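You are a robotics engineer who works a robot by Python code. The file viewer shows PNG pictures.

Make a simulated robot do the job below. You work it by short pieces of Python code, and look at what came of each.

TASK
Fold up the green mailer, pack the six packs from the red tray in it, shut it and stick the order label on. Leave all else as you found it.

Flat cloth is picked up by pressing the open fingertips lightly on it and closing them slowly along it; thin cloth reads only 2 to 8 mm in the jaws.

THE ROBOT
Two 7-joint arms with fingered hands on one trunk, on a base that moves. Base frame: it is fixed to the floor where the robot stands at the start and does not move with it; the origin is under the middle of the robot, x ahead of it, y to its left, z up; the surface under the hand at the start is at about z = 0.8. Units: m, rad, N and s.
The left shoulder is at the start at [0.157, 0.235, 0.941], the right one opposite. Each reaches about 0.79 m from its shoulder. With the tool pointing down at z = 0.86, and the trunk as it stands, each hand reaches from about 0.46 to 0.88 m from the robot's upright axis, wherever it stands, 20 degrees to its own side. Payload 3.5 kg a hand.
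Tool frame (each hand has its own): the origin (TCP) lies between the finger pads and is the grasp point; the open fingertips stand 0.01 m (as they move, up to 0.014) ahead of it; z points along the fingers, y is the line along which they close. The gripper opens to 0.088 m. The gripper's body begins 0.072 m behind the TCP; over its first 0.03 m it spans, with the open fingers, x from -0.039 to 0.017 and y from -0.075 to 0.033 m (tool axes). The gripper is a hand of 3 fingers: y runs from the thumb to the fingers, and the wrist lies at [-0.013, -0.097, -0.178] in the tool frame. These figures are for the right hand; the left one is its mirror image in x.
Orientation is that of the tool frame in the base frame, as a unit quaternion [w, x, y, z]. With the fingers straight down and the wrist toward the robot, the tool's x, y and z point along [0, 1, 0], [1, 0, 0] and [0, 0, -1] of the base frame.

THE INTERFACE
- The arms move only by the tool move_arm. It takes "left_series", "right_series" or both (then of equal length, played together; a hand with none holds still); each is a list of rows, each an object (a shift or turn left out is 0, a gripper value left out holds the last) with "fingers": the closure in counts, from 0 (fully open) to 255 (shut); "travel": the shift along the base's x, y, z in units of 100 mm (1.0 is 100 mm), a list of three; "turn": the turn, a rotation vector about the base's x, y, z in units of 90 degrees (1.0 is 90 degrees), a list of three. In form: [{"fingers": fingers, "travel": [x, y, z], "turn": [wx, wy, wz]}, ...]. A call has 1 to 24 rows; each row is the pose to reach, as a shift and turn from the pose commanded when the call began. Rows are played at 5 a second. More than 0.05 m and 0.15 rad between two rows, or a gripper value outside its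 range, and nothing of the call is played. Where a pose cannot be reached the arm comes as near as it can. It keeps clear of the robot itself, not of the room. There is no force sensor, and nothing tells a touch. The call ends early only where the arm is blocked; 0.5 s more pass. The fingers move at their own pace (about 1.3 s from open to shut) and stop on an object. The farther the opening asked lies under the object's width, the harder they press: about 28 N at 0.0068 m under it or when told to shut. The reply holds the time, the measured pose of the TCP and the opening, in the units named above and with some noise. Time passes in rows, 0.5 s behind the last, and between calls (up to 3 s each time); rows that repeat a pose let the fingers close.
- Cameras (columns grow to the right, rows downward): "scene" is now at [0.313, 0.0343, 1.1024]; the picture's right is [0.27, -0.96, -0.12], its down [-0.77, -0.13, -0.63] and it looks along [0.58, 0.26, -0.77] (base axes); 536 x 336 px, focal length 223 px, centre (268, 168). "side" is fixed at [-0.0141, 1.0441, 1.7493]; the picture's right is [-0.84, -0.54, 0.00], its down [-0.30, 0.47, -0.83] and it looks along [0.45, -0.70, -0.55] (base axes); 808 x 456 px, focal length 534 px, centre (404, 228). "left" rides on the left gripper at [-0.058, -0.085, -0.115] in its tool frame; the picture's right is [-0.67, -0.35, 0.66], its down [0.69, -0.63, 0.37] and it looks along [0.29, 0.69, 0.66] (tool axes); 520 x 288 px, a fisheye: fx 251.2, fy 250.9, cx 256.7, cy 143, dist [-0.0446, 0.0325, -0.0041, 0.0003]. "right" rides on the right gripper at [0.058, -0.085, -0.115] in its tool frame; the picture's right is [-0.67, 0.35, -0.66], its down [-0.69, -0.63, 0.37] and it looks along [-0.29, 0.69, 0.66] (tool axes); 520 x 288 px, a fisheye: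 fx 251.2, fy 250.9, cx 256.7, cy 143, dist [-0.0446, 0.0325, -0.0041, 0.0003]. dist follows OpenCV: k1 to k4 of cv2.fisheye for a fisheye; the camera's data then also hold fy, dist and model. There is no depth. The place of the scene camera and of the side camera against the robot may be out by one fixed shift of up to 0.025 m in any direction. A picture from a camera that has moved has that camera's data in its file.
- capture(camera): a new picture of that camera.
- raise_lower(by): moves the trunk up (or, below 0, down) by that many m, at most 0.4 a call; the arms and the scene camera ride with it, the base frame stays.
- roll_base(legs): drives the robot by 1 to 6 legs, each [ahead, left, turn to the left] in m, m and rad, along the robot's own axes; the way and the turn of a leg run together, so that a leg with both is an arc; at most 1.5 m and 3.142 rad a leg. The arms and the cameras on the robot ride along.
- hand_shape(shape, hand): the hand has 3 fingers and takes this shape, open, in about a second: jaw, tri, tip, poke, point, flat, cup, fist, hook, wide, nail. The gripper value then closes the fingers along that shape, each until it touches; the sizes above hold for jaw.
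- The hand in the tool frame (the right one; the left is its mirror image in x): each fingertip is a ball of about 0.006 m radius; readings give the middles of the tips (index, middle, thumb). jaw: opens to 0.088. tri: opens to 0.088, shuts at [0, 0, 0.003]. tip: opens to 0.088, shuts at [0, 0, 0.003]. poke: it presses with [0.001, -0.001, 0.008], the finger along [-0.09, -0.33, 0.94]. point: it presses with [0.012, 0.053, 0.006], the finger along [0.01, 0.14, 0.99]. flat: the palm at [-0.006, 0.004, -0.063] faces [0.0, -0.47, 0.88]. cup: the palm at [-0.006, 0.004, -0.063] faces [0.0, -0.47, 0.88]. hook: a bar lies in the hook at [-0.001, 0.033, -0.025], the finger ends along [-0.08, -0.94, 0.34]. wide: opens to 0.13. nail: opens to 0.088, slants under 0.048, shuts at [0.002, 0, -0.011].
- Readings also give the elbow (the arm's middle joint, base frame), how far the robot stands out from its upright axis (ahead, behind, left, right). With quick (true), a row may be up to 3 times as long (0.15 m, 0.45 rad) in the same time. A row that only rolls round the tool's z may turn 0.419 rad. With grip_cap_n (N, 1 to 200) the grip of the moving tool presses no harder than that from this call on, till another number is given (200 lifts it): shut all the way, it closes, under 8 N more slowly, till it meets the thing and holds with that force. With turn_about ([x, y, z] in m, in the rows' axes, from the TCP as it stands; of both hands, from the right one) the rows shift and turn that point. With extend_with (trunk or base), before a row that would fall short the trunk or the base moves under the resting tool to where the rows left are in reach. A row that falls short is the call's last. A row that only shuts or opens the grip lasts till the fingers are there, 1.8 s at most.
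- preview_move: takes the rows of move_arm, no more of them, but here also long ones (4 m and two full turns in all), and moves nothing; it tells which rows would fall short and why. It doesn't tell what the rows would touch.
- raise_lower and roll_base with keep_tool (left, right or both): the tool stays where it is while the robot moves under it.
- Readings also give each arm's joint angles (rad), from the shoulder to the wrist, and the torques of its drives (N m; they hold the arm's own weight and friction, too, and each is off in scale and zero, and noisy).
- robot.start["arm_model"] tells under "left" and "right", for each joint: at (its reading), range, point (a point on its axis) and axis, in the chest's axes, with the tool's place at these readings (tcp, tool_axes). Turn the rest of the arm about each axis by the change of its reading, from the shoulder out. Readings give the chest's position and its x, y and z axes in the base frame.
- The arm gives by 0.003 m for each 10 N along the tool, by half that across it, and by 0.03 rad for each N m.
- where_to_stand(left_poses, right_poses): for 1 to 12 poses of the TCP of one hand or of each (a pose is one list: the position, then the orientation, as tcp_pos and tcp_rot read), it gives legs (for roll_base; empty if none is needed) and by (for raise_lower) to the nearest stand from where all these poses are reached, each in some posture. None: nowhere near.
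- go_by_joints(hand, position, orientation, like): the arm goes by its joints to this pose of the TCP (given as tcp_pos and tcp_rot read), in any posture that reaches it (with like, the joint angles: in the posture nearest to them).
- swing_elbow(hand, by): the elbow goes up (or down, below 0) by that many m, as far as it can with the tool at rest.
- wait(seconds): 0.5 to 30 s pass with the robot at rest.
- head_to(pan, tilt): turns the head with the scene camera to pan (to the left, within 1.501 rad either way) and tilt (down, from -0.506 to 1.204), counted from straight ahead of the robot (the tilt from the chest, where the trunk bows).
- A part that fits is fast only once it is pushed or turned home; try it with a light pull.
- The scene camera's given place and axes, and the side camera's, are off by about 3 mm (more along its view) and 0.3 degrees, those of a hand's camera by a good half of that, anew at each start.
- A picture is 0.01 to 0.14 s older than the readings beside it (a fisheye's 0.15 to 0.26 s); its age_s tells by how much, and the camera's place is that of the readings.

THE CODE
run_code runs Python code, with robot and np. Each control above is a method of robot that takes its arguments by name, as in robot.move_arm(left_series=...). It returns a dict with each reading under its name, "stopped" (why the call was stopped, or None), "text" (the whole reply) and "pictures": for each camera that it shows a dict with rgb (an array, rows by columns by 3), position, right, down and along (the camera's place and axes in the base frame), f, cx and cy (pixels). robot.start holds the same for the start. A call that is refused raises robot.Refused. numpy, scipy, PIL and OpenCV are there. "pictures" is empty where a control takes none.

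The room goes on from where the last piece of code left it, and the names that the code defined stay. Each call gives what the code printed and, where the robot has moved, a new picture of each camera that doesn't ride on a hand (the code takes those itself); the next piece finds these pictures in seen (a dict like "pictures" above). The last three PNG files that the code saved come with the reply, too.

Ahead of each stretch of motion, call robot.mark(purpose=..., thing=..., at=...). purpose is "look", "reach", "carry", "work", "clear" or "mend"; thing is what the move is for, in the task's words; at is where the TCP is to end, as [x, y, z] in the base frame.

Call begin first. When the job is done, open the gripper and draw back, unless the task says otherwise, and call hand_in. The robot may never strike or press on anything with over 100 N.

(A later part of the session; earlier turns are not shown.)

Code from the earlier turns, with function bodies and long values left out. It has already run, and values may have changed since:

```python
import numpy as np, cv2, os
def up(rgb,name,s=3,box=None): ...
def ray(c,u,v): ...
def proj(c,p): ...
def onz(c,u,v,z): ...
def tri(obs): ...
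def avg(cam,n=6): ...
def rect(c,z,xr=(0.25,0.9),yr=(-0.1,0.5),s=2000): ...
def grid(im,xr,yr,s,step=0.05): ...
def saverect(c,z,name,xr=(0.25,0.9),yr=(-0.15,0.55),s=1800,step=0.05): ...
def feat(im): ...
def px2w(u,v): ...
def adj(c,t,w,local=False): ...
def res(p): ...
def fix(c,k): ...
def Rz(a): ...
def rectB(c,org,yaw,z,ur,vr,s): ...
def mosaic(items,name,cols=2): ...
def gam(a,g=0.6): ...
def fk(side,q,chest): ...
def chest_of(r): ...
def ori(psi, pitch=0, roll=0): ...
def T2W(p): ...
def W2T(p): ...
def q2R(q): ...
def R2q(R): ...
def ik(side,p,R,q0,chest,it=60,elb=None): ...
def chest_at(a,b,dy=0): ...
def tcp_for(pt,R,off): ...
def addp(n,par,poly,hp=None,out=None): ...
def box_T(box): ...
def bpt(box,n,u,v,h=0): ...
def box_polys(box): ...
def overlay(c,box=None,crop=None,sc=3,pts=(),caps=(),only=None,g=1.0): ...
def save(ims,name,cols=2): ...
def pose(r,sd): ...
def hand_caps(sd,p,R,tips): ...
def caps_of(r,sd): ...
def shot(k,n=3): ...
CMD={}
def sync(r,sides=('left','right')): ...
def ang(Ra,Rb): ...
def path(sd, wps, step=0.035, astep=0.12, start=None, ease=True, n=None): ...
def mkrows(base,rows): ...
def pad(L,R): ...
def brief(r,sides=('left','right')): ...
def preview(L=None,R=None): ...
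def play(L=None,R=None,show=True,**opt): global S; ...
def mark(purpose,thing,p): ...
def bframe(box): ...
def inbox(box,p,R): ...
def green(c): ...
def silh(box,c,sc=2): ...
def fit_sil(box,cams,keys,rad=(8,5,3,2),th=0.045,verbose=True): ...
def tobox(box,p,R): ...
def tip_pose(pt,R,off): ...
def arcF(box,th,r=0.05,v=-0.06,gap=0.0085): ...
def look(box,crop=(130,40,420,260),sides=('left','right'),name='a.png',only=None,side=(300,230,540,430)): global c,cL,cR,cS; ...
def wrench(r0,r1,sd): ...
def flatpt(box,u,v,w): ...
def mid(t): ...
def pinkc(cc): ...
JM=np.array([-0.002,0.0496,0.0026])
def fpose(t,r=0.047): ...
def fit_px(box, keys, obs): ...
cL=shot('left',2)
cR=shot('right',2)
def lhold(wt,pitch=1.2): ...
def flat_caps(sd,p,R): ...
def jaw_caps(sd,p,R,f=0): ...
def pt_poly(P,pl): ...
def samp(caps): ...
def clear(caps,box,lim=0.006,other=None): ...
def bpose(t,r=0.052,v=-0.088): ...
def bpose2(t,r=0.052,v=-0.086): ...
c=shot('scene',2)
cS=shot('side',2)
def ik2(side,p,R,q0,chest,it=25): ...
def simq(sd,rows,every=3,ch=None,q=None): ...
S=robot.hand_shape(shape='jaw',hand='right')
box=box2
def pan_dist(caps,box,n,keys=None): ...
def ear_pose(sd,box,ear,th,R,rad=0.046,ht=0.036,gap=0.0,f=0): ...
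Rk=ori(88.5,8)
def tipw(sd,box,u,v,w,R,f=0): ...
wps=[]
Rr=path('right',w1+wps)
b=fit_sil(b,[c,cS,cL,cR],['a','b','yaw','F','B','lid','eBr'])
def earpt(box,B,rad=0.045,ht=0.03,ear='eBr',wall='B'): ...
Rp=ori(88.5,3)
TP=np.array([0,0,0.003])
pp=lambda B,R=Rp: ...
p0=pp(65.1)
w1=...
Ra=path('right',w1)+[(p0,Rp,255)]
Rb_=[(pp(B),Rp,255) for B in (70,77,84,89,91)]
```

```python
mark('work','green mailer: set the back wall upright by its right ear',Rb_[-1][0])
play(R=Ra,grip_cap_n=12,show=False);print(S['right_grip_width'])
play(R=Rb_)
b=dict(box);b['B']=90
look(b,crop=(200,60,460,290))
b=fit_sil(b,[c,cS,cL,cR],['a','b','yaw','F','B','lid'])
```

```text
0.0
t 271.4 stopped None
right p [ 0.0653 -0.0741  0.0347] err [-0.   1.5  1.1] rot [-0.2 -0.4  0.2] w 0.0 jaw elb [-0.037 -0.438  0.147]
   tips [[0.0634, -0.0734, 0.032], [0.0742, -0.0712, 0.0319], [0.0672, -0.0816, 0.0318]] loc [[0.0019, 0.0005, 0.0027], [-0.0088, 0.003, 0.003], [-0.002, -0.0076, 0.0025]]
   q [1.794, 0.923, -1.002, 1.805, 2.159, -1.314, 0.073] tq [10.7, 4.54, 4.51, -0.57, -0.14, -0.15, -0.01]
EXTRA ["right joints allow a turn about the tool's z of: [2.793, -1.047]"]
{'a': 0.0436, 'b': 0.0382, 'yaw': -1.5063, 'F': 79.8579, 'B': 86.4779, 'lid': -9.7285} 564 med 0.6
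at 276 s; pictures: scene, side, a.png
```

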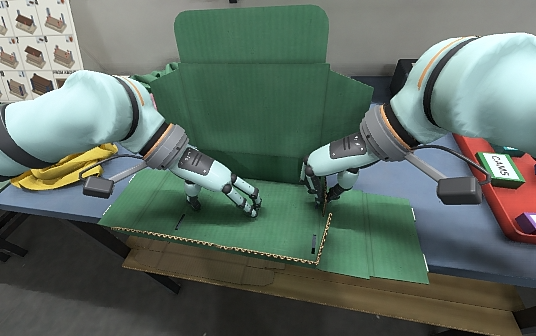

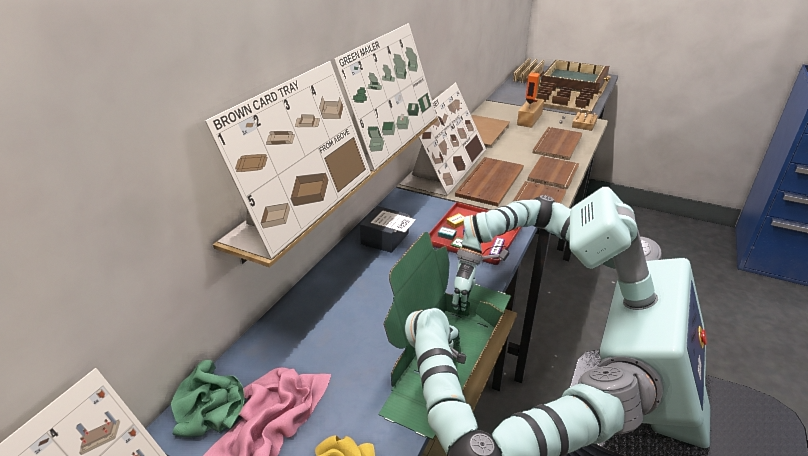

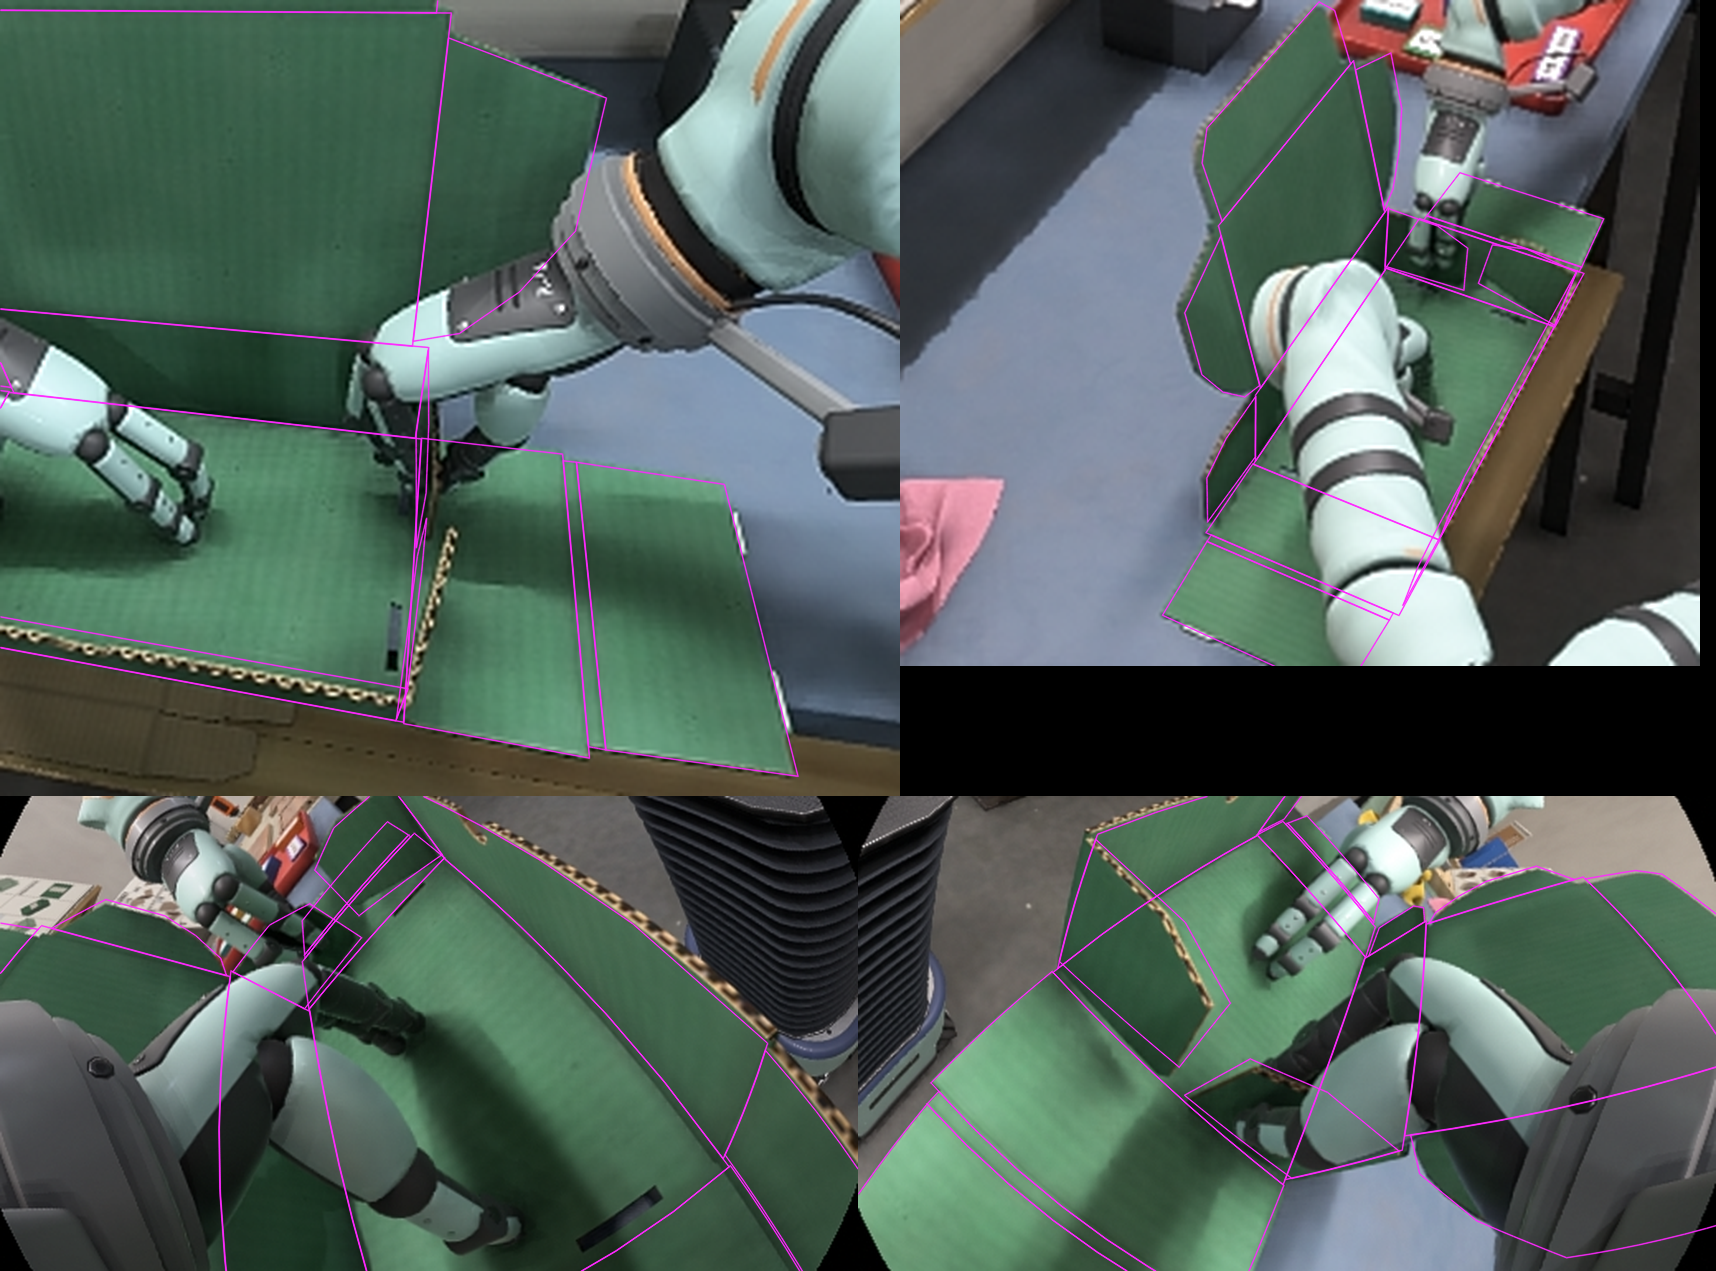

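```python
box.update(a=0.0438,b=0.0384,yaw=-1.52,F=80,B=76,lid=-11,eFr=81,eBr=85)
def flap_state(box,s,al,ga):
    b=dict(box);b['S'+s]=al;b['T'+s]=ga/2;b['I'+s]=ga/2;return b
def flap_tip(box,s,al,ga,u,d=0.047,off=0.0083):
    sv=-1 if s=='r' else 1
    return bpt(flap_state(box,s,al,ga),'I'+s,u,sv*(0.186+d),-off)
def offs(sd,f): return np.array([-0.002*(1 if sd=='right' else -1),0.0496-0.0435*f/255,0.0026])
def tipP(sd,pt,R,f=0): return tip_pose(pt,R,offs(sd,f))[0]
Rf=ori(73,32);f0=90
tA=np.array([-0.018,box['b']-0.272,-0.008]);tB=np.array([-0.018,box['b']-0.243,-0.008])
pc=CMD['right'][0]
wA=[(pc+[0,0,0.002],Rp,190,0.02),(pc+[-0.005,-0.004,0.035],Rp,120,0.03),(pc+[-0.02,-0.035,0.062],ori(87,8),f0,0.035),(tipP('right',np.array([0.0,box['b']-0.19,0.085]),ori(80,20),f0),ori(80,20),f0,0.035),
    (tipP('right',tA+[-0.003,0.004,0.035],Rf,f0),Rf,f0,0.03),(tipP('right',tA,Rf,f0),Rf,f0,0.015)]
Ra=path('right',wA)
wB=[(tipP('right',tB,Rf,f0),Rf,f0,0.015)];sts=[box]
for al,ga,u,hd,pt in [(12,6,-0.056,74,32),(28,10,-0.05,77,32),(45,10,-0.032,82,32),(62,10,-0.012,86,32),(78,10,0,88.5,32),(89,14,0,88.5,32),(89,30,0,88.5,32)]:
    R=ori(hd,pt);t=flap_tip(box,'r',al,ga,u);wB.append((tipP('right',t,R,f0),R,f0,0.018));sts.append(flap_state(box,'r',al,ga))
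oth=jaw_caps('left',*pose(S,'left'))
for p,R,f in Ra: print(np.round(p+R@offs('right',f),3),round(f),clear(jaw_caps('right',p,R,f),box,0.008,oth))
for (p,R,f,s),b in zip(wB,sts): print(np.round(p+R@offs('right',f),3),round(f),clear(jaw_caps('right',p,R,f),b,0.008,oth))
Rb_=path('right',wB,start=Ra[-1])
simq('right',Ra+Rb_,3);preview(R=Ra+Rb_)
save([overlay(c,None,(330,230,536,330),4.3,pts=[(0,bb,0) for bb in np.arange(-0.45,-0.2,0.025)]+[tA,tB]),overlay(cS,None,(450,220,560,330),6,pts=[(0,bb,0) for bb in np.arange(-0.45,-0.2,0.025)])],'a.png')
```

```text
[ 0.068 -0.067  0.032] 241 i2-eBr:4 m2-eBr:3 th2-eBr:-1
[ 0.068 -0.061  0.033] 207 th2-eBr:5
[ 0.067 -0.055  0.04 ] 168 
[ 0.064 -0.051  0.062] 130 
[ 0.056 -0.063  0.088] 103 
[ 0.042 -0.088  0.098] 90 
[ 0.022 -0.116  0.094] 90 
[ 0.003 -0.144  0.087] 90 
[-0.006 -0.17   0.077] 90 
[-0.015 -0.198  0.06 ] 90 
[-0.02  -0.221  0.04 ] 90 
[-0.021 -0.23   0.024] 90 
[-0.021 -0.232  0.009] 90 
[-0.019 -0.233 -0.003] 90 m2-table:6
[-0.018 -0.234 -0.008] 90 m2-table:5
[-0.018 -0.205 -0.008] 90 i2-Ir:-7 m2-Ir:-7 m2-table:5
[-0.018 -0.192  0.023] 90 i2-Ir:-6 m2-Ir:-8
[-0.012 -0.18   0.058] 90 i2-Ir:-7 m2-Ir:-8
[ 0.007 -0.159  0.087] 90 i2-Ir:-6 m2-Ir:-6
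[ 0.027 -0.13   0.108] 90 i2-Ir:-1 m2-Ir:-1
[ 0.04  -0.099  0.12 ] 90 i2-Ir:-0 m2-Ir:-1
[ 0.041 -0.073  0.122] 90 i2-Ir:-0 m2-Ir:-1
[ 0.041 -0.059  0.119] 90 i2-Ir:0 m2-Ir:-1
0 [ 0.065 -0.076  0.034] 0.0001 [ 1.79  0.91 -1.    1.78  2.17 -1.32  0.06] [[-0.038, -0.439, 0.145], [0.075, -0.182, 0.206]]
3 [ 0.061 -0.079  0.063] 0.0 [ 1.84  0.93 -0.99  1.78  2.23 -1.36  0.09] [[-0.039, -0.44, 0.162], [0.071, -0.185, 0.236]]
6 [ 0.016 -0.15   0.089] 0.0001 [ 1.61  1.29 -0.76  2.11  2.28 -1.13  0.03] [[-0.109, -0.536, 0.156], [0.012, -0.288, 0.237]]
9 [-0.024 -0.229  0.047] 0.0 [ 0.84  1.73 -0.32  2.33  2.57 -0.66 -0.63] [[-0.241, -0.606, 0.175], [-0.05, -0.392, 0.165]]
12 [-0.031 -0.261 -0.007] 0.0 [ 0.2   1.7   0.03  2.31  2.83 -0.53 -1.18] [[-0.283, -0.617, 0.156], [-0.071, -0.433, 0.092]]
15 [-0.029 -0.255 -0.024] 0.0 [ 0.35  1.68 -0.17  2.31  2.81 -0.49 -1.23] [[-0.273, -0.616, 0.148], [-0.068, -0.427, 0.076]]
18 [-0.029 -0.223 -0.003] 0.0 [ 0.73  1.72 -0.47  2.37  2.71 -0.39 -1.09] [[-0.247, -0.609, 0.162], [-0.066, -0.396, 0.097]]
21 [-0.018 -0.205  0.049] 0.0 [ 1.03  1.68 -0.57  2.33  2.66 -0.54 -0.82] [[-0.224, -0.602, 0.168], [-0.042, -0.381, 0.148]]
24 [ 0.013 -0.175  0.083] 0.0 [ 1.33  1.48 -0.7   2.15  2.6  -0.76 -0.59] [[-0.166, -0.578, 0.147], [0.007, -0.351, 0.183]]
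27 [ 0.037 -0.13   0.104] 0.0 [ 1.53  1.28 -0.8   2.    2.54 -0.86 -0.48] [[-0.112, -0.539, 0.14], [0.045, -0.307, 0.203]]
30 [ 0.038 -0.089  0.103] 0.0001 [ 1.63  1.18 -0.89  1.99  2.4  -0.78 -0.39] [[-0.086, -0.513, 0.143], [0.046, -0.266, 0.203]]
PREVIEW 31 every row is in reach
right fingertips at the last pose, as now bent (base frame): [[0.403, 0.089, 0.901], [0.417, 0.092, 0.902], [0.409, 0.08, 0.897]]
at 278 s; pictures: scene, side, a.png
```

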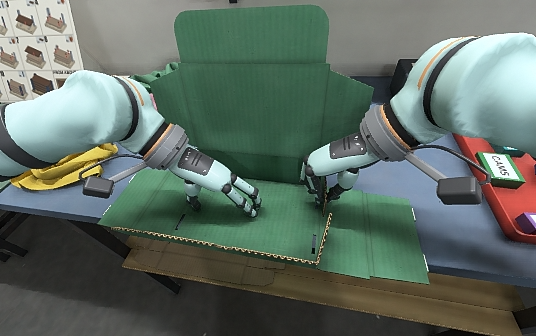

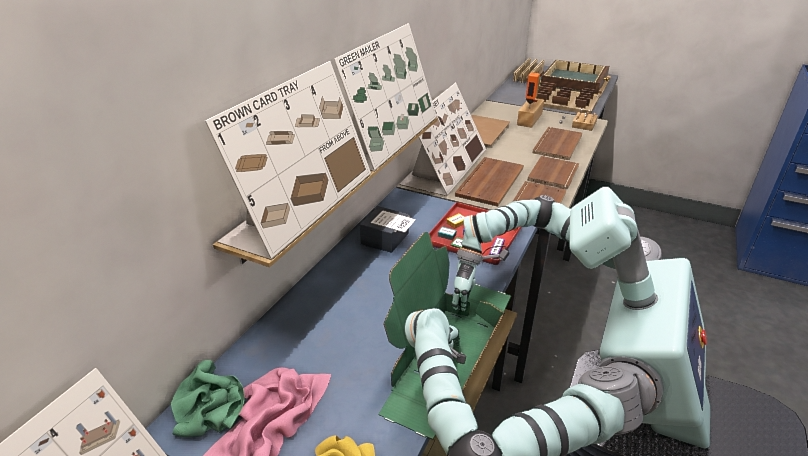

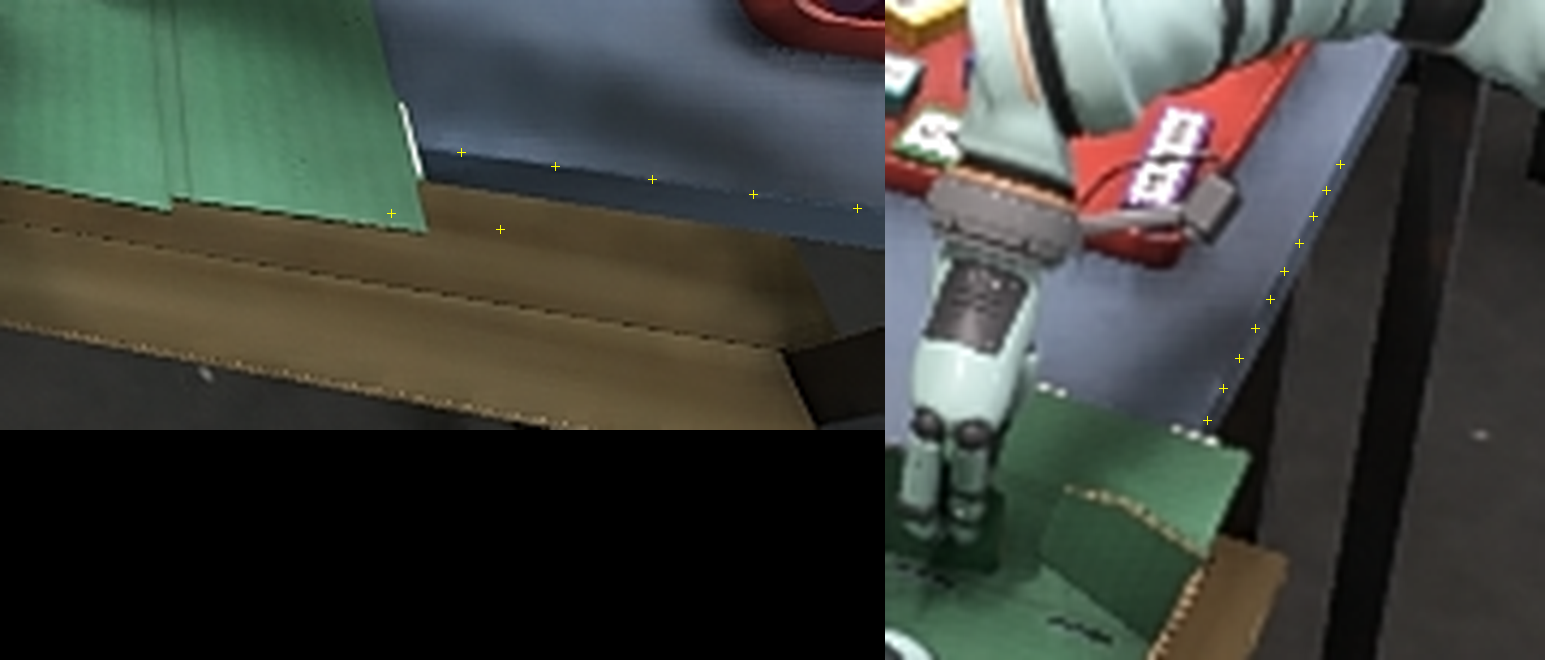

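```python
def flap_contact(sd,box,s,al,ga,u,R,f,d=0.046,gap=0.0):
    b=flap_state(box,s,al,ga)
    for off in np.arange(0.04,0.006,-0.0005):
        p=tipP(sd,flap_tip(box,s,al,ga,u,d,off),R,f)
        if pan_dist(jaw_caps(sd,p,R,f),b,'I'+s,('i1','i2','m1','m2'))<=gap: break
    return p,b
Rf=ori(74,35)
pB,_=flap_contact('right',box,'r',0,0,-0.056,Rf,f0,d=0.056,gap=0.001)
tB=pB+Rf@offs('right',f0);print(tB);tA=tB+[0,-0.018,0]
wA=wA[:4]+[(tipP('right',tA+[-0.003,-0.002,0.04],Rf,f0),Rf,f0,0.03),(tipP('right',tA+[0,0,0.004],Rf,f0),Rf,f0,0.018),(pB,Rf,f0,0.012)]
Ra=path('right',wA)
wB=[];sts=[]
for al,ga,u,hd,pt,d in [(8,4,-0.056,74,35,0.054),(18,8,-0.054,75,35,0.051),(30,10,-0.046,78,34,0.048),(45,10,-0.03,82,33,0.046),(62,10,-0.012,86,32,0.046),(78,10,0,88.5,32,0.046),(89,14,0,88.5,32,0.046),(89,30,0,88.5,32,0.046)]:
    R=ori(hd,pt);p,b=flap_contact('right',box,'r',al,ga,u,R,f0,d);wB.append((p,R,f0,0.018));sts.append(b)
for p,R,f in Ra[8:]: print(np.round(p+R@offs('right',f),3),round(f),clear(jaw_caps('right',p,R,f),box,0.008,oth))
for (p,R,f,s),b in zip(wB,sts): print(np.round(p+R@offs('right',f),3),round(f),clear(jaw_caps('right',p,R,f),b,0.008,oth))
Rb_=path('right',wB,start=Ra[-1])
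simq('right',Ra+Rb_,3);preview(R=Ra+Rb_);
```

```text
[-0.0186 -0.202  -0.0386]
[-0.009 -0.177  0.068] 90 
[-0.016 -0.2    0.043] 90 
[-0.021 -0.217  0.018] 90 
[-0.021 -0.222 -0.004] 90 i2-Ir:4 m2-Ir:7
[-0.02  -0.221 -0.026] 90 m2-table:6
[-0.019 -0.219 -0.036] 90 m1-table:7 m2-table:5
[-0.019 -0.208 -0.038] 90 i1-Ir:4 i2-Ir:4 m1-Ir:4 m1-table:7 m2-Ir:4 m2-table:5
[-0.019 -0.202 -0.039] 90 i1-Ir:-0 i2-Ir:-0 m1-Ir:-2 m1-table:7 m2-Ir:-2 m2-table:5
[-0.019 -0.204 -0.007] 90 i1-Ir:3 i2-Ir:-0 m1-Ir:3 m2-Ir:-0 m2-table:5
[-0.017 -0.199  0.024] 90 i1-Ir:6 i2-Ir:-0 m1-Ir:7 m2-Ir:1
[-0.008 -0.186  0.053] 90 i1-Ir:8 i2-Ir:-0 m2-Ir:1
[ 0.008 -0.163  0.083] 90 i2-Ir:-0 m2-Ir:-0
[ 0.027 -0.131  0.107] 90 i2-Ir:0 m2-Ir:-0
[ 0.04  -0.1    0.119] 90 i2-Ir:0 m2-Ir:-0
[ 0.041 -0.074  0.121] 90 i2-Ir:1 m2-Ir:-0
[ 0.041 -0.06   0.119] 90 i2-Ir:1 m2-Ir:-0
0 [ 0.065 -0.076  0.034] 0.0001 [ 1.79  0.91 -1.    1.78  2.17 -1.32  0.06] [[-0.038, -0.439, 0.145], [0.075, -0.182, 0.206]]
3 [ 0.061 -0.079  0.067] 0.0 [ 1.85  0.94 -0.99  1.78  2.24 -1.36  0.09] [[-0.039, -0.44, 0.165], [0.071, -0.186, 0.239]]
6 [ 0.008 -0.16   0.086] 0.0002 [ 1.55  1.34 -0.73  2.15  2.29 -1.08  0.  ] [[-0.123, -0.549, 0.155], [0.002, -0.302, 0.231]]
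9 [-0.025 -0.23   0.03 ] 0.0 [ 0.71  1.7  -0.27  2.33  2.59 -0.61 -0.75] [[-0.246, -0.609, 0.162], [-0.052, -0.398, 0.141]]
12 [-0.03  -0.249 -0.043] 0.0 [ 0.34  1.51 -0.18  2.28  2.63 -0.56 -1.13] [[-0.279, -0.615, 0.096], [-0.067, -0.427, 0.047]]
15 [-0.029 -0.23  -0.056] 0.0002 [ 0.47  1.48 -0.34  2.29  2.52 -0.48 -1.1 ] [[-0.263, -0.611, 0.086], [-0.067, -0.408, 0.034]]
18 [-0.028 -0.232 -0.016] 0.0 [ 0.47  1.57 -0.23  2.33  2.62 -0.49 -1.05] [[-0.263, -0.614, 0.116], [-0.066, -0.41, 0.074]]
21 [-0.017 -0.216  0.034] 0.0 [ 0.76  1.61 -0.33  2.3   2.65 -0.58 -0.86] [[-0.236, -0.608, 0.139], [-0.043, -0.395, 0.127]]
24 [ 0.007 -0.187  0.072] 0.0 [ 1.16  1.49 -0.56  2.19  2.57 -0.75 -0.61] [[-0.182, -0.587, 0.133], [-0.003, -0.365, 0.169]]
27 [ 0.032 -0.146  0.098] 0.0 [ 1.43  1.31 -0.69  2.04  2.52 -0.88 -0.46] [[-0.126, -0.551, 0.129], [0.036, -0.323, 0.197]]
30 [ 0.038 -0.097  0.104] 0.0 [ 1.57  1.17 -0.81  1.99  2.39 -0.84 -0.35] [[-0.089, -0.516, 0.13], [0.046, -0.274, 0.204]]
31 [ 0.038 -0.09   0.103] 0.0001 [ 1.58  1.16 -0.82  1.99  2.36 -0.83 -0.34] [[-0.085, -0.512, 0.13], [0.046, -0.267, 0.202]]
PREVIEW 32 every row is in reach
right fingertips at the last pose, as now bent (base frame): [[0.403, 0.088, 0.901], [0.417, 0.091, 0.902], [0.409, 0.079, 0.896]]
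at 280 s; pictures: scene, side
```

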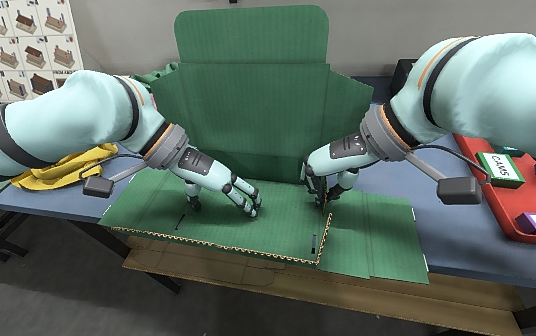

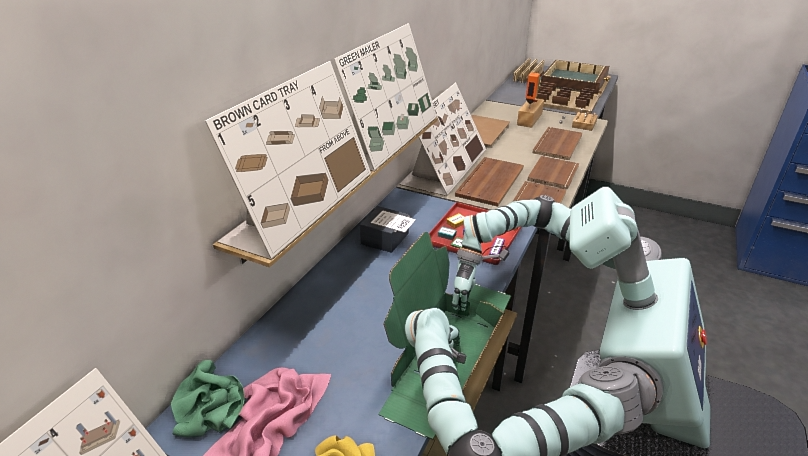

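```python
tB=np.array([-0.0186,-0.2095,-0.020]);pB=tipP('right',tB,Rf,f0);tA=tB+[0,-0.018,0]
print(clear(jaw_caps('right',pB,Rf,f0),box,0.012))
wA=wA[:4]+[(tipP('right',tA+[-0.003,-0.002,0.04],Rf,f0),Rf,f0,0.03),(tipP('right',tA+[0,0,0.004],Rf,f0),Rf,f0,0.018),(pB,Rf,f0,0.012)]
Ra=path('right',wA)
wB=[];sts=[]
for al,ga,u,hd,pt,d in [(8,4,-0.056,74,35,0.059),(18,8,-0.054,75,35,0.055),(30,10,-0.046,78,34,0.051),(45,10,-0.03,82,33,0.047),(62,10,-0.012,86,32,0.046),(78,10,0,88.5,32,0.046),(89,14,0,88.5,32,0.046),(89,30,0,88.5,32,0.046)]:
    R=ori(hd,pt);p,b=flap_contact('right',box,'r',al,ga,u,R,f0,d);wB.append((p,R,f0,0.018));sts.append(b);print(np.round(p+R@offs('right',f0),3))
Rb_=path('right',wB,start=Ra[-1])
for p,R,f in Ra[8:]: print(np.round(p+R@offs('right',f),3),round(f),clear(jaw_caps('right',p,R,f),box,0.008,oth))
r=preview(R=Ra+Rb_)
assert 'every row' in r['text']
mark('reach','green mailer: right side flap',Ra[-1][0])
play(R=Ra,grip_cap_n=25)
look(box,crop=(280,140,536,336))
b=fit_sil(box,[c,cS,cL,cR],['a','b','yaw','F','B','lid','eFr','eBr','Sr'])
```

```text
i1-Ir:11 i2-Ir:-2 m2-Ir:-1 m2-table:5
[-0.019 -0.208  0.001]
[-0.017 -0.201  0.029]
[-0.008 -0.187  0.057]
[ 0.008 -0.163  0.084]
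[ 0.027 -0.131  0.107]
[ 0.04  -0.1    0.119]
[ 0.041 -0.074  0.121]
[ 0.041 -0.06   0.119]
[-0.008 -0.176  0.073] 90 
[-0.016 -0.204  0.054] 90 
[-0.021 -0.224  0.033] 90 
[-0.021 -0.229  0.013] 90 
[-0.019 -0.229 -0.008] 90 m2-table:6
[-0.019 -0.226 -0.017] 90 m2-table:5
[-0.019 -0.216 -0.02 ] 90 i2-Ir:3 m2-Ir:5 m2-table:5
[-0.019 -0.21  -0.02 ] 90 i2-Ir:-2 m2-Ir:-1 m2-table:5
PREVIEW 31 every row is in reach
right fingertips at the last pose, as now bent (base frame): [[0.403, 0.088, 0.901], [0.417, 0.091, 0.902], [0.409, 0.079, 0.896]]
t 286.8 stopped None
right p [-0.0283 -0.2399 -0.0378] err [ 0.4 -2.6 -0.3] rot [ 0.5 -0.2 -0.1] w 0.0584 jaw elb [-0.278 -0.612  0.086]
   tips [[-0.0247, -0.2093, -0.0212], [-0.0121, -0.217, -0.0219], [-0.0344, -0.2668, -0.0614]] loc [[0.0051, 0.0344, 0.0041], [-0.0092, 0.0308, 0.0025], [-0.0015, -0.0361, 0.0032]]
   q [0.358, 1.457, -0.148, 2.307, 2.496, -0.56, -0.988] tq [4.66, 7.66, 4.35, 2.3, 0.39, 0.25, 0.04]
EXTRA ["right joints allow a turn about the tool's z of: [0.524, -3.491]"]
{'a': 0.0435, 'b': 0.0389, 'yaw': -1.5864, 'F': 79.9689, 'B': 72.5226, 'lid': -9.1738, 'eFr': 73.8165, 'eBr': 85.2388, 'Sr': 4.3174} 750 med 0.53
at 291 s; pictures: scene, side, a.png
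```

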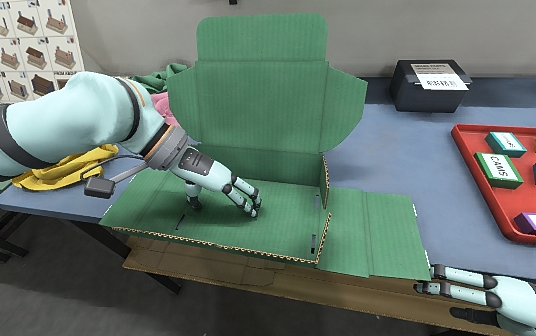

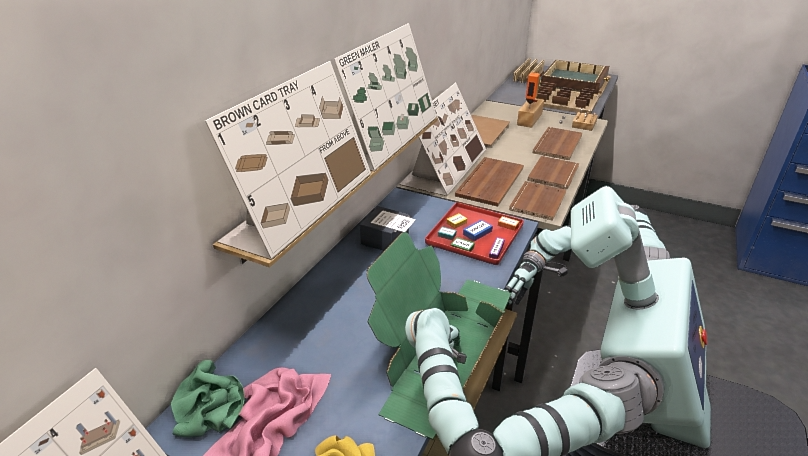

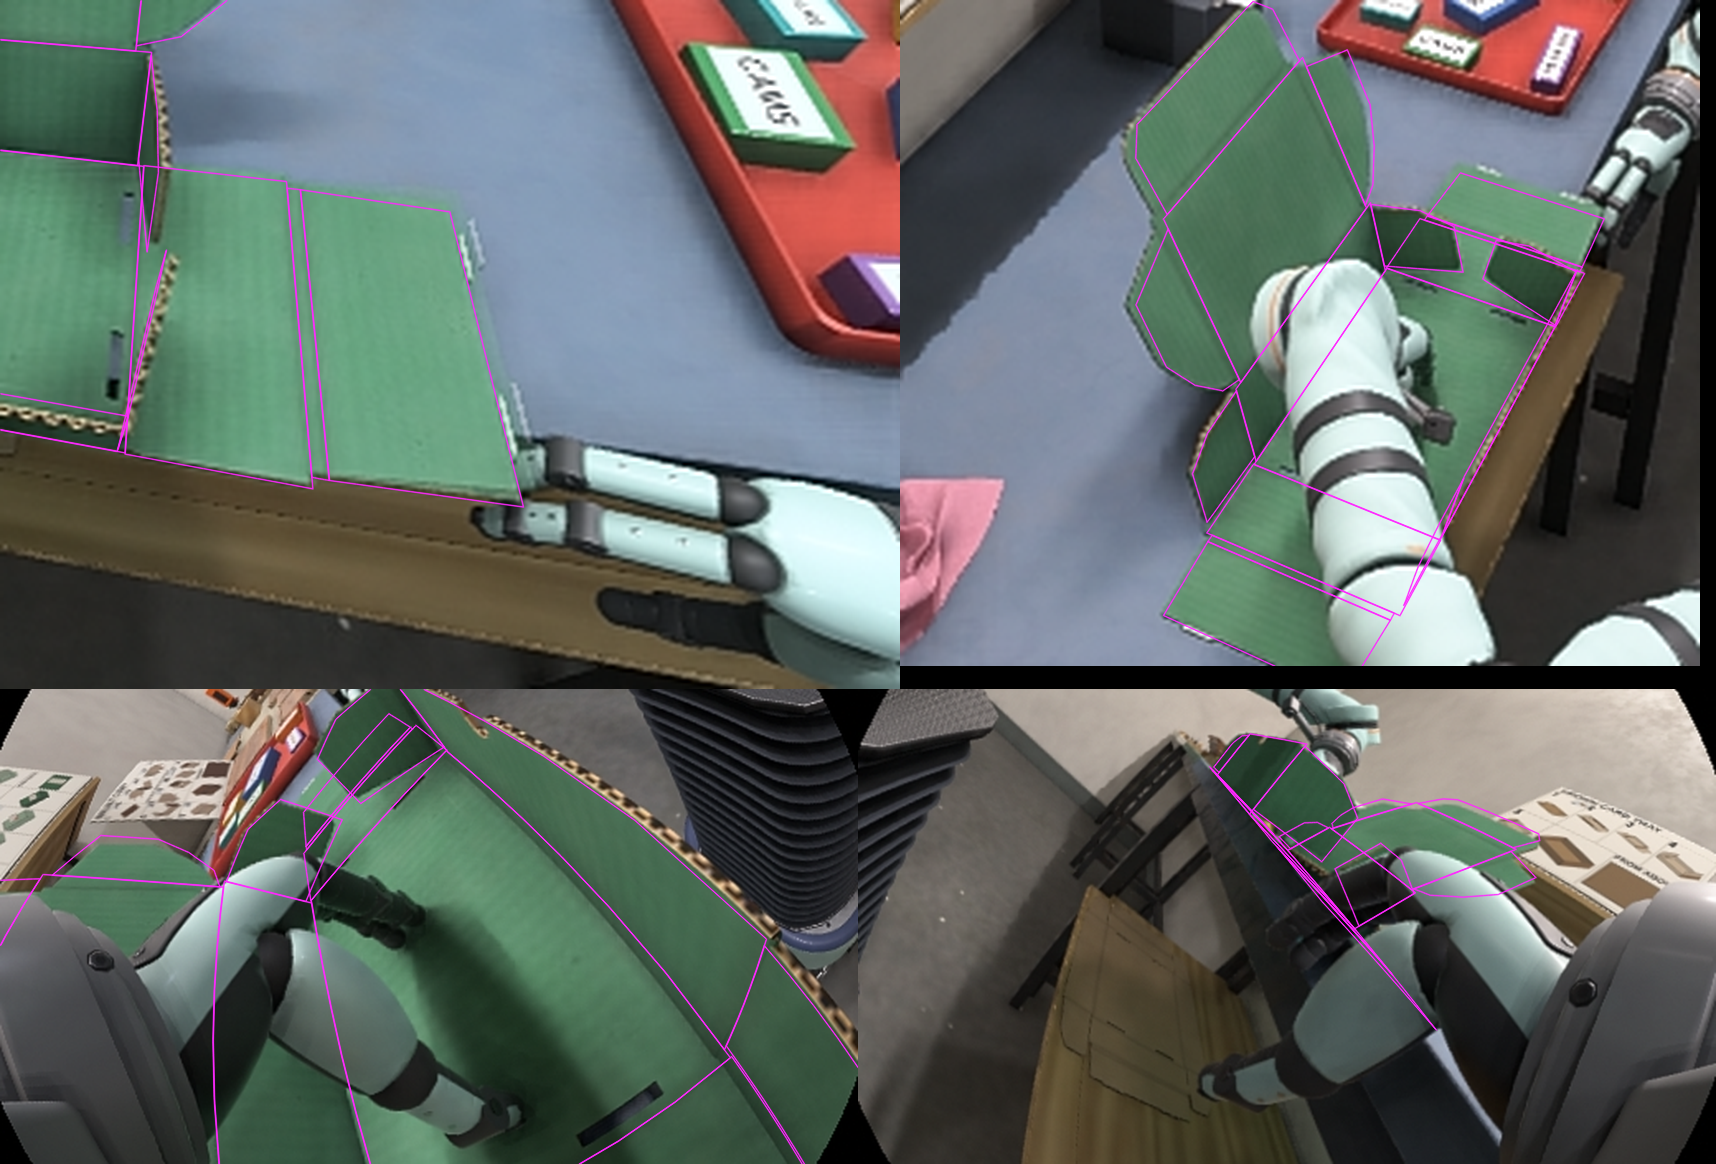

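```python
box.update({k:b[k] for k in ['a','b','yaw','F','B','lid','eFr','eBr']})
mark('work','green mailer: raise the right side wall',Rb_[-1][0])
play(R=Rb_)
b=flap_state(dict(box,eFr=89,eBr=89),'r',89,30)
look(b,crop=(220,80,480,300))
b=fit_sil(b,[c,cS,cL,cR],['a','b','yaw','F','B','lid','Sr','Ir'])
```

```text
t 294.8 stopped None
right p [ 0.0383 -0.092   0.1025] err [-0.1 -1.8 -0.3] rot [-0.1 -0.  -0.5] w 0.0606 jaw elb [-0.084 -0.509  0.114]
   tips [[0.0342, -0.0605, 0.1172], [0.0496, -0.0608, 0.1186], [0.0388, -0.121, 0.0807]] loc [[0.0051, 0.0344, 0.0041], [-0.0103, 0.0353, 0.003], [-0.0015, -0.0361, 0.0032]]
   q [1.522, 1.126, -0.724, 2.011, 2.295, -0.888, -0.244] tq [10.27, 4.6, 4.72, 0.24, 0.14, 0.29, -0.01]
EXTRA ["right joints allow a turn about the tool's z of: [0.524, -1.047]"]
{'a': 0.0438, 'b': 0.0373, 'yaw': -1.3316, 'F': 79.8385, 'B': 72.4327, 'lid': -11.3261, 'Sr': 91.8275, 'Ir': 11.883} 666 med 0.53
at 299 s; pictures: scene, side, a.png
```

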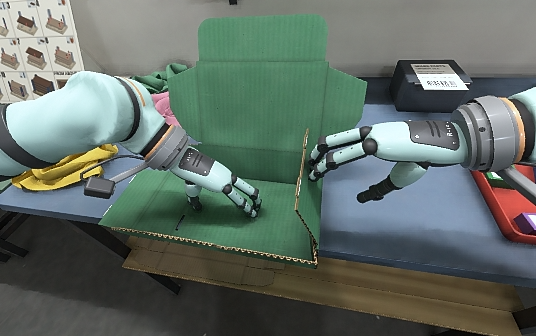

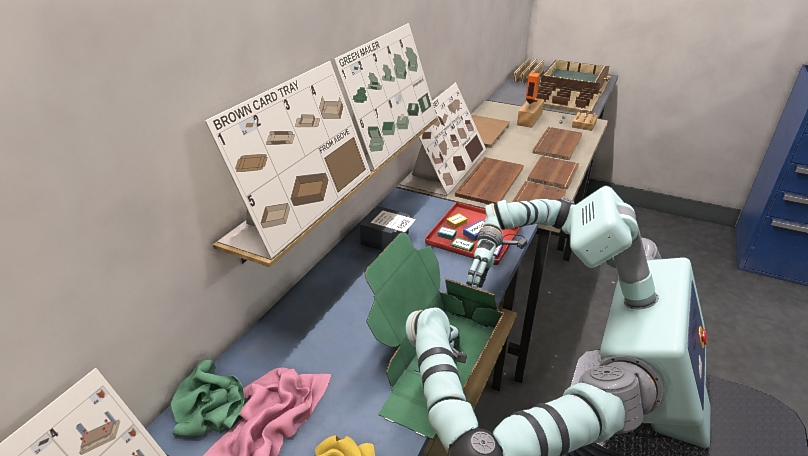

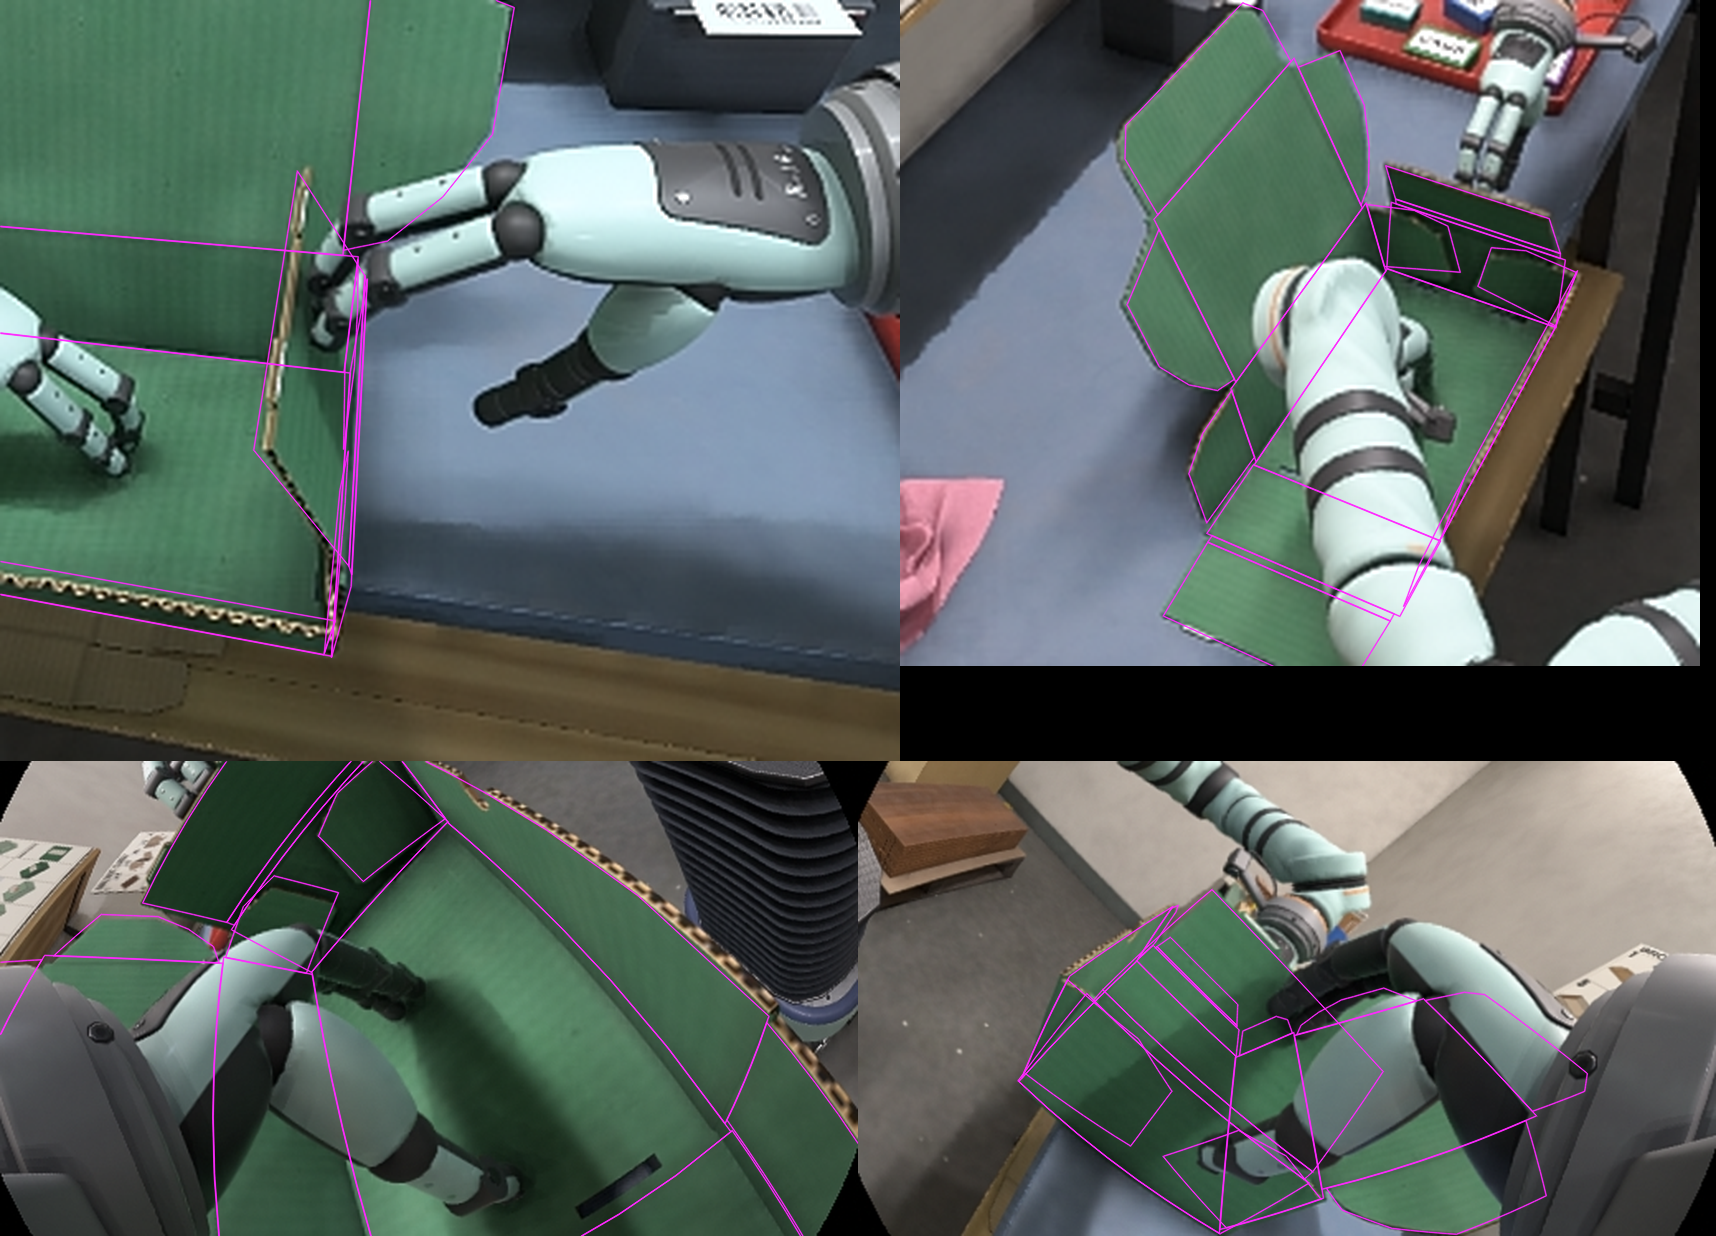

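```python
save([overlay(cL,None,(60,0,300,150),3.6,g=0.5),overlay(cS,None,(435,270,515,335),9,g=0.5),overlay(cL,b,(60,0,300,150),3.6,g=0.5,only=['eBr','eFr','Sr']),overlay(cS,b,(435,270,515,335),9,g=0.5,only=['eBr','eFr','Sr'])],'a.png')
box.update({k:b[k] for k in ['a','b','yaw','F','B','lid']});box.update(eFr=90,eBr=90)
def roll_pose(sd,box,s,ga,pitch,d,u=0,thv=0.1222,fmin=0,lift=0.0):
    hd=(90 if s=='r' else -90)+box['yaw'];R=ori(hd,pitch);b=flap_state(box,s,90,ga);sv=-1 if s=='r' else 1
    t=flap_tip(box,s,90,ga,u,d)+[0,0,lift];tv=tobox(box,t,R)[0][1]
    sp=(thv-sv*tv)/np.cos(np.radians(pitch))   # tip spacing that puts the thumb on the outer wall
    f=float(np.clip((0.0996-sp)/0.087*255,0,255))
    return t,R,f,b
for ga,pt,d in [(55,32,0.046),(80,30,0.046),(100,25,0.046),(115,20,0.046),(130,14,0.046),(145,9,0.046),(160,6,0.045),(170,4,0.044),(178,3,0.044)]:
    t,R,f,bb=roll_pose('right',box,'r',ga,pt,d);f=max(f,90) if ga>=100 else 90
    p=tipP('right',t,R,f);print(ga,np.round(tobox(box,t,R)[0],4),round(f),np.round(tobox(box,p+R@[0,-(0.05-0.0435*f/255),0.001],R)[0],4),clear(jaw_caps('right',p,R,f),bb,0.008,oth))
```

```text
55 [-0.     -0.0773  0.1055] 90 [-0.002  -0.1366  0.0704] i2-Ir:0 m2-Ir:-1
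80 [-0.     -0.0653  0.0878] 90 [-0.002  -0.1257  0.0547] i2-Ir:1 m2-Ir:-0 th2-Sr:4
100 [-0.     -0.0617  0.071 ] 96 [-0.002  -0.1229  0.0443] i2-Ir:1 m2-Ir:-0 th2-eFr:7 th2-Sr:1
115 [-0.     -0.0627  0.0583] 106 [-0.002  -0.1227  0.0382] i2-Ir:1 m2-Ir:-0 th2-eFr:7 th2-Sr:1
130 [ 0.     -0.067   0.0463] 125 [-0.002  -0.1226  0.0341] i2-Ir:0 m2-Ir:-0 th2-eFr:6 th2-Sr:1
145 [-0.     -0.0741  0.0359] 149 [-0.002  -0.1225  0.0298] i2-Ir:0 m2-Ir:-0 th2-eFr:5 th2-Sr:1
160 [-0.     -0.0839  0.0286] 179 [-0.002  -0.1224  0.0262] i2-Ir:0 m2-Ir:0 th2-eFr:5 th2-Sr:1
170 [-0.     -0.0912  0.0256] 201 [-0.002  -0.1223  0.0251] i2-Ir:0 m2-Ir:0 th2-eFr:5 th2-eBr:8 th2-Sr:1
178 [-0.     -0.0972  0.0234] 218 [-0.002  -0.1223  0.0237] i2-eFr:7 i2-Ir:0 m2-eBr:7 m2-Ir:0 th2-eFr:5 th2-eBr:8 th2-Sr:0
at 299 s; pictures: a.png
```

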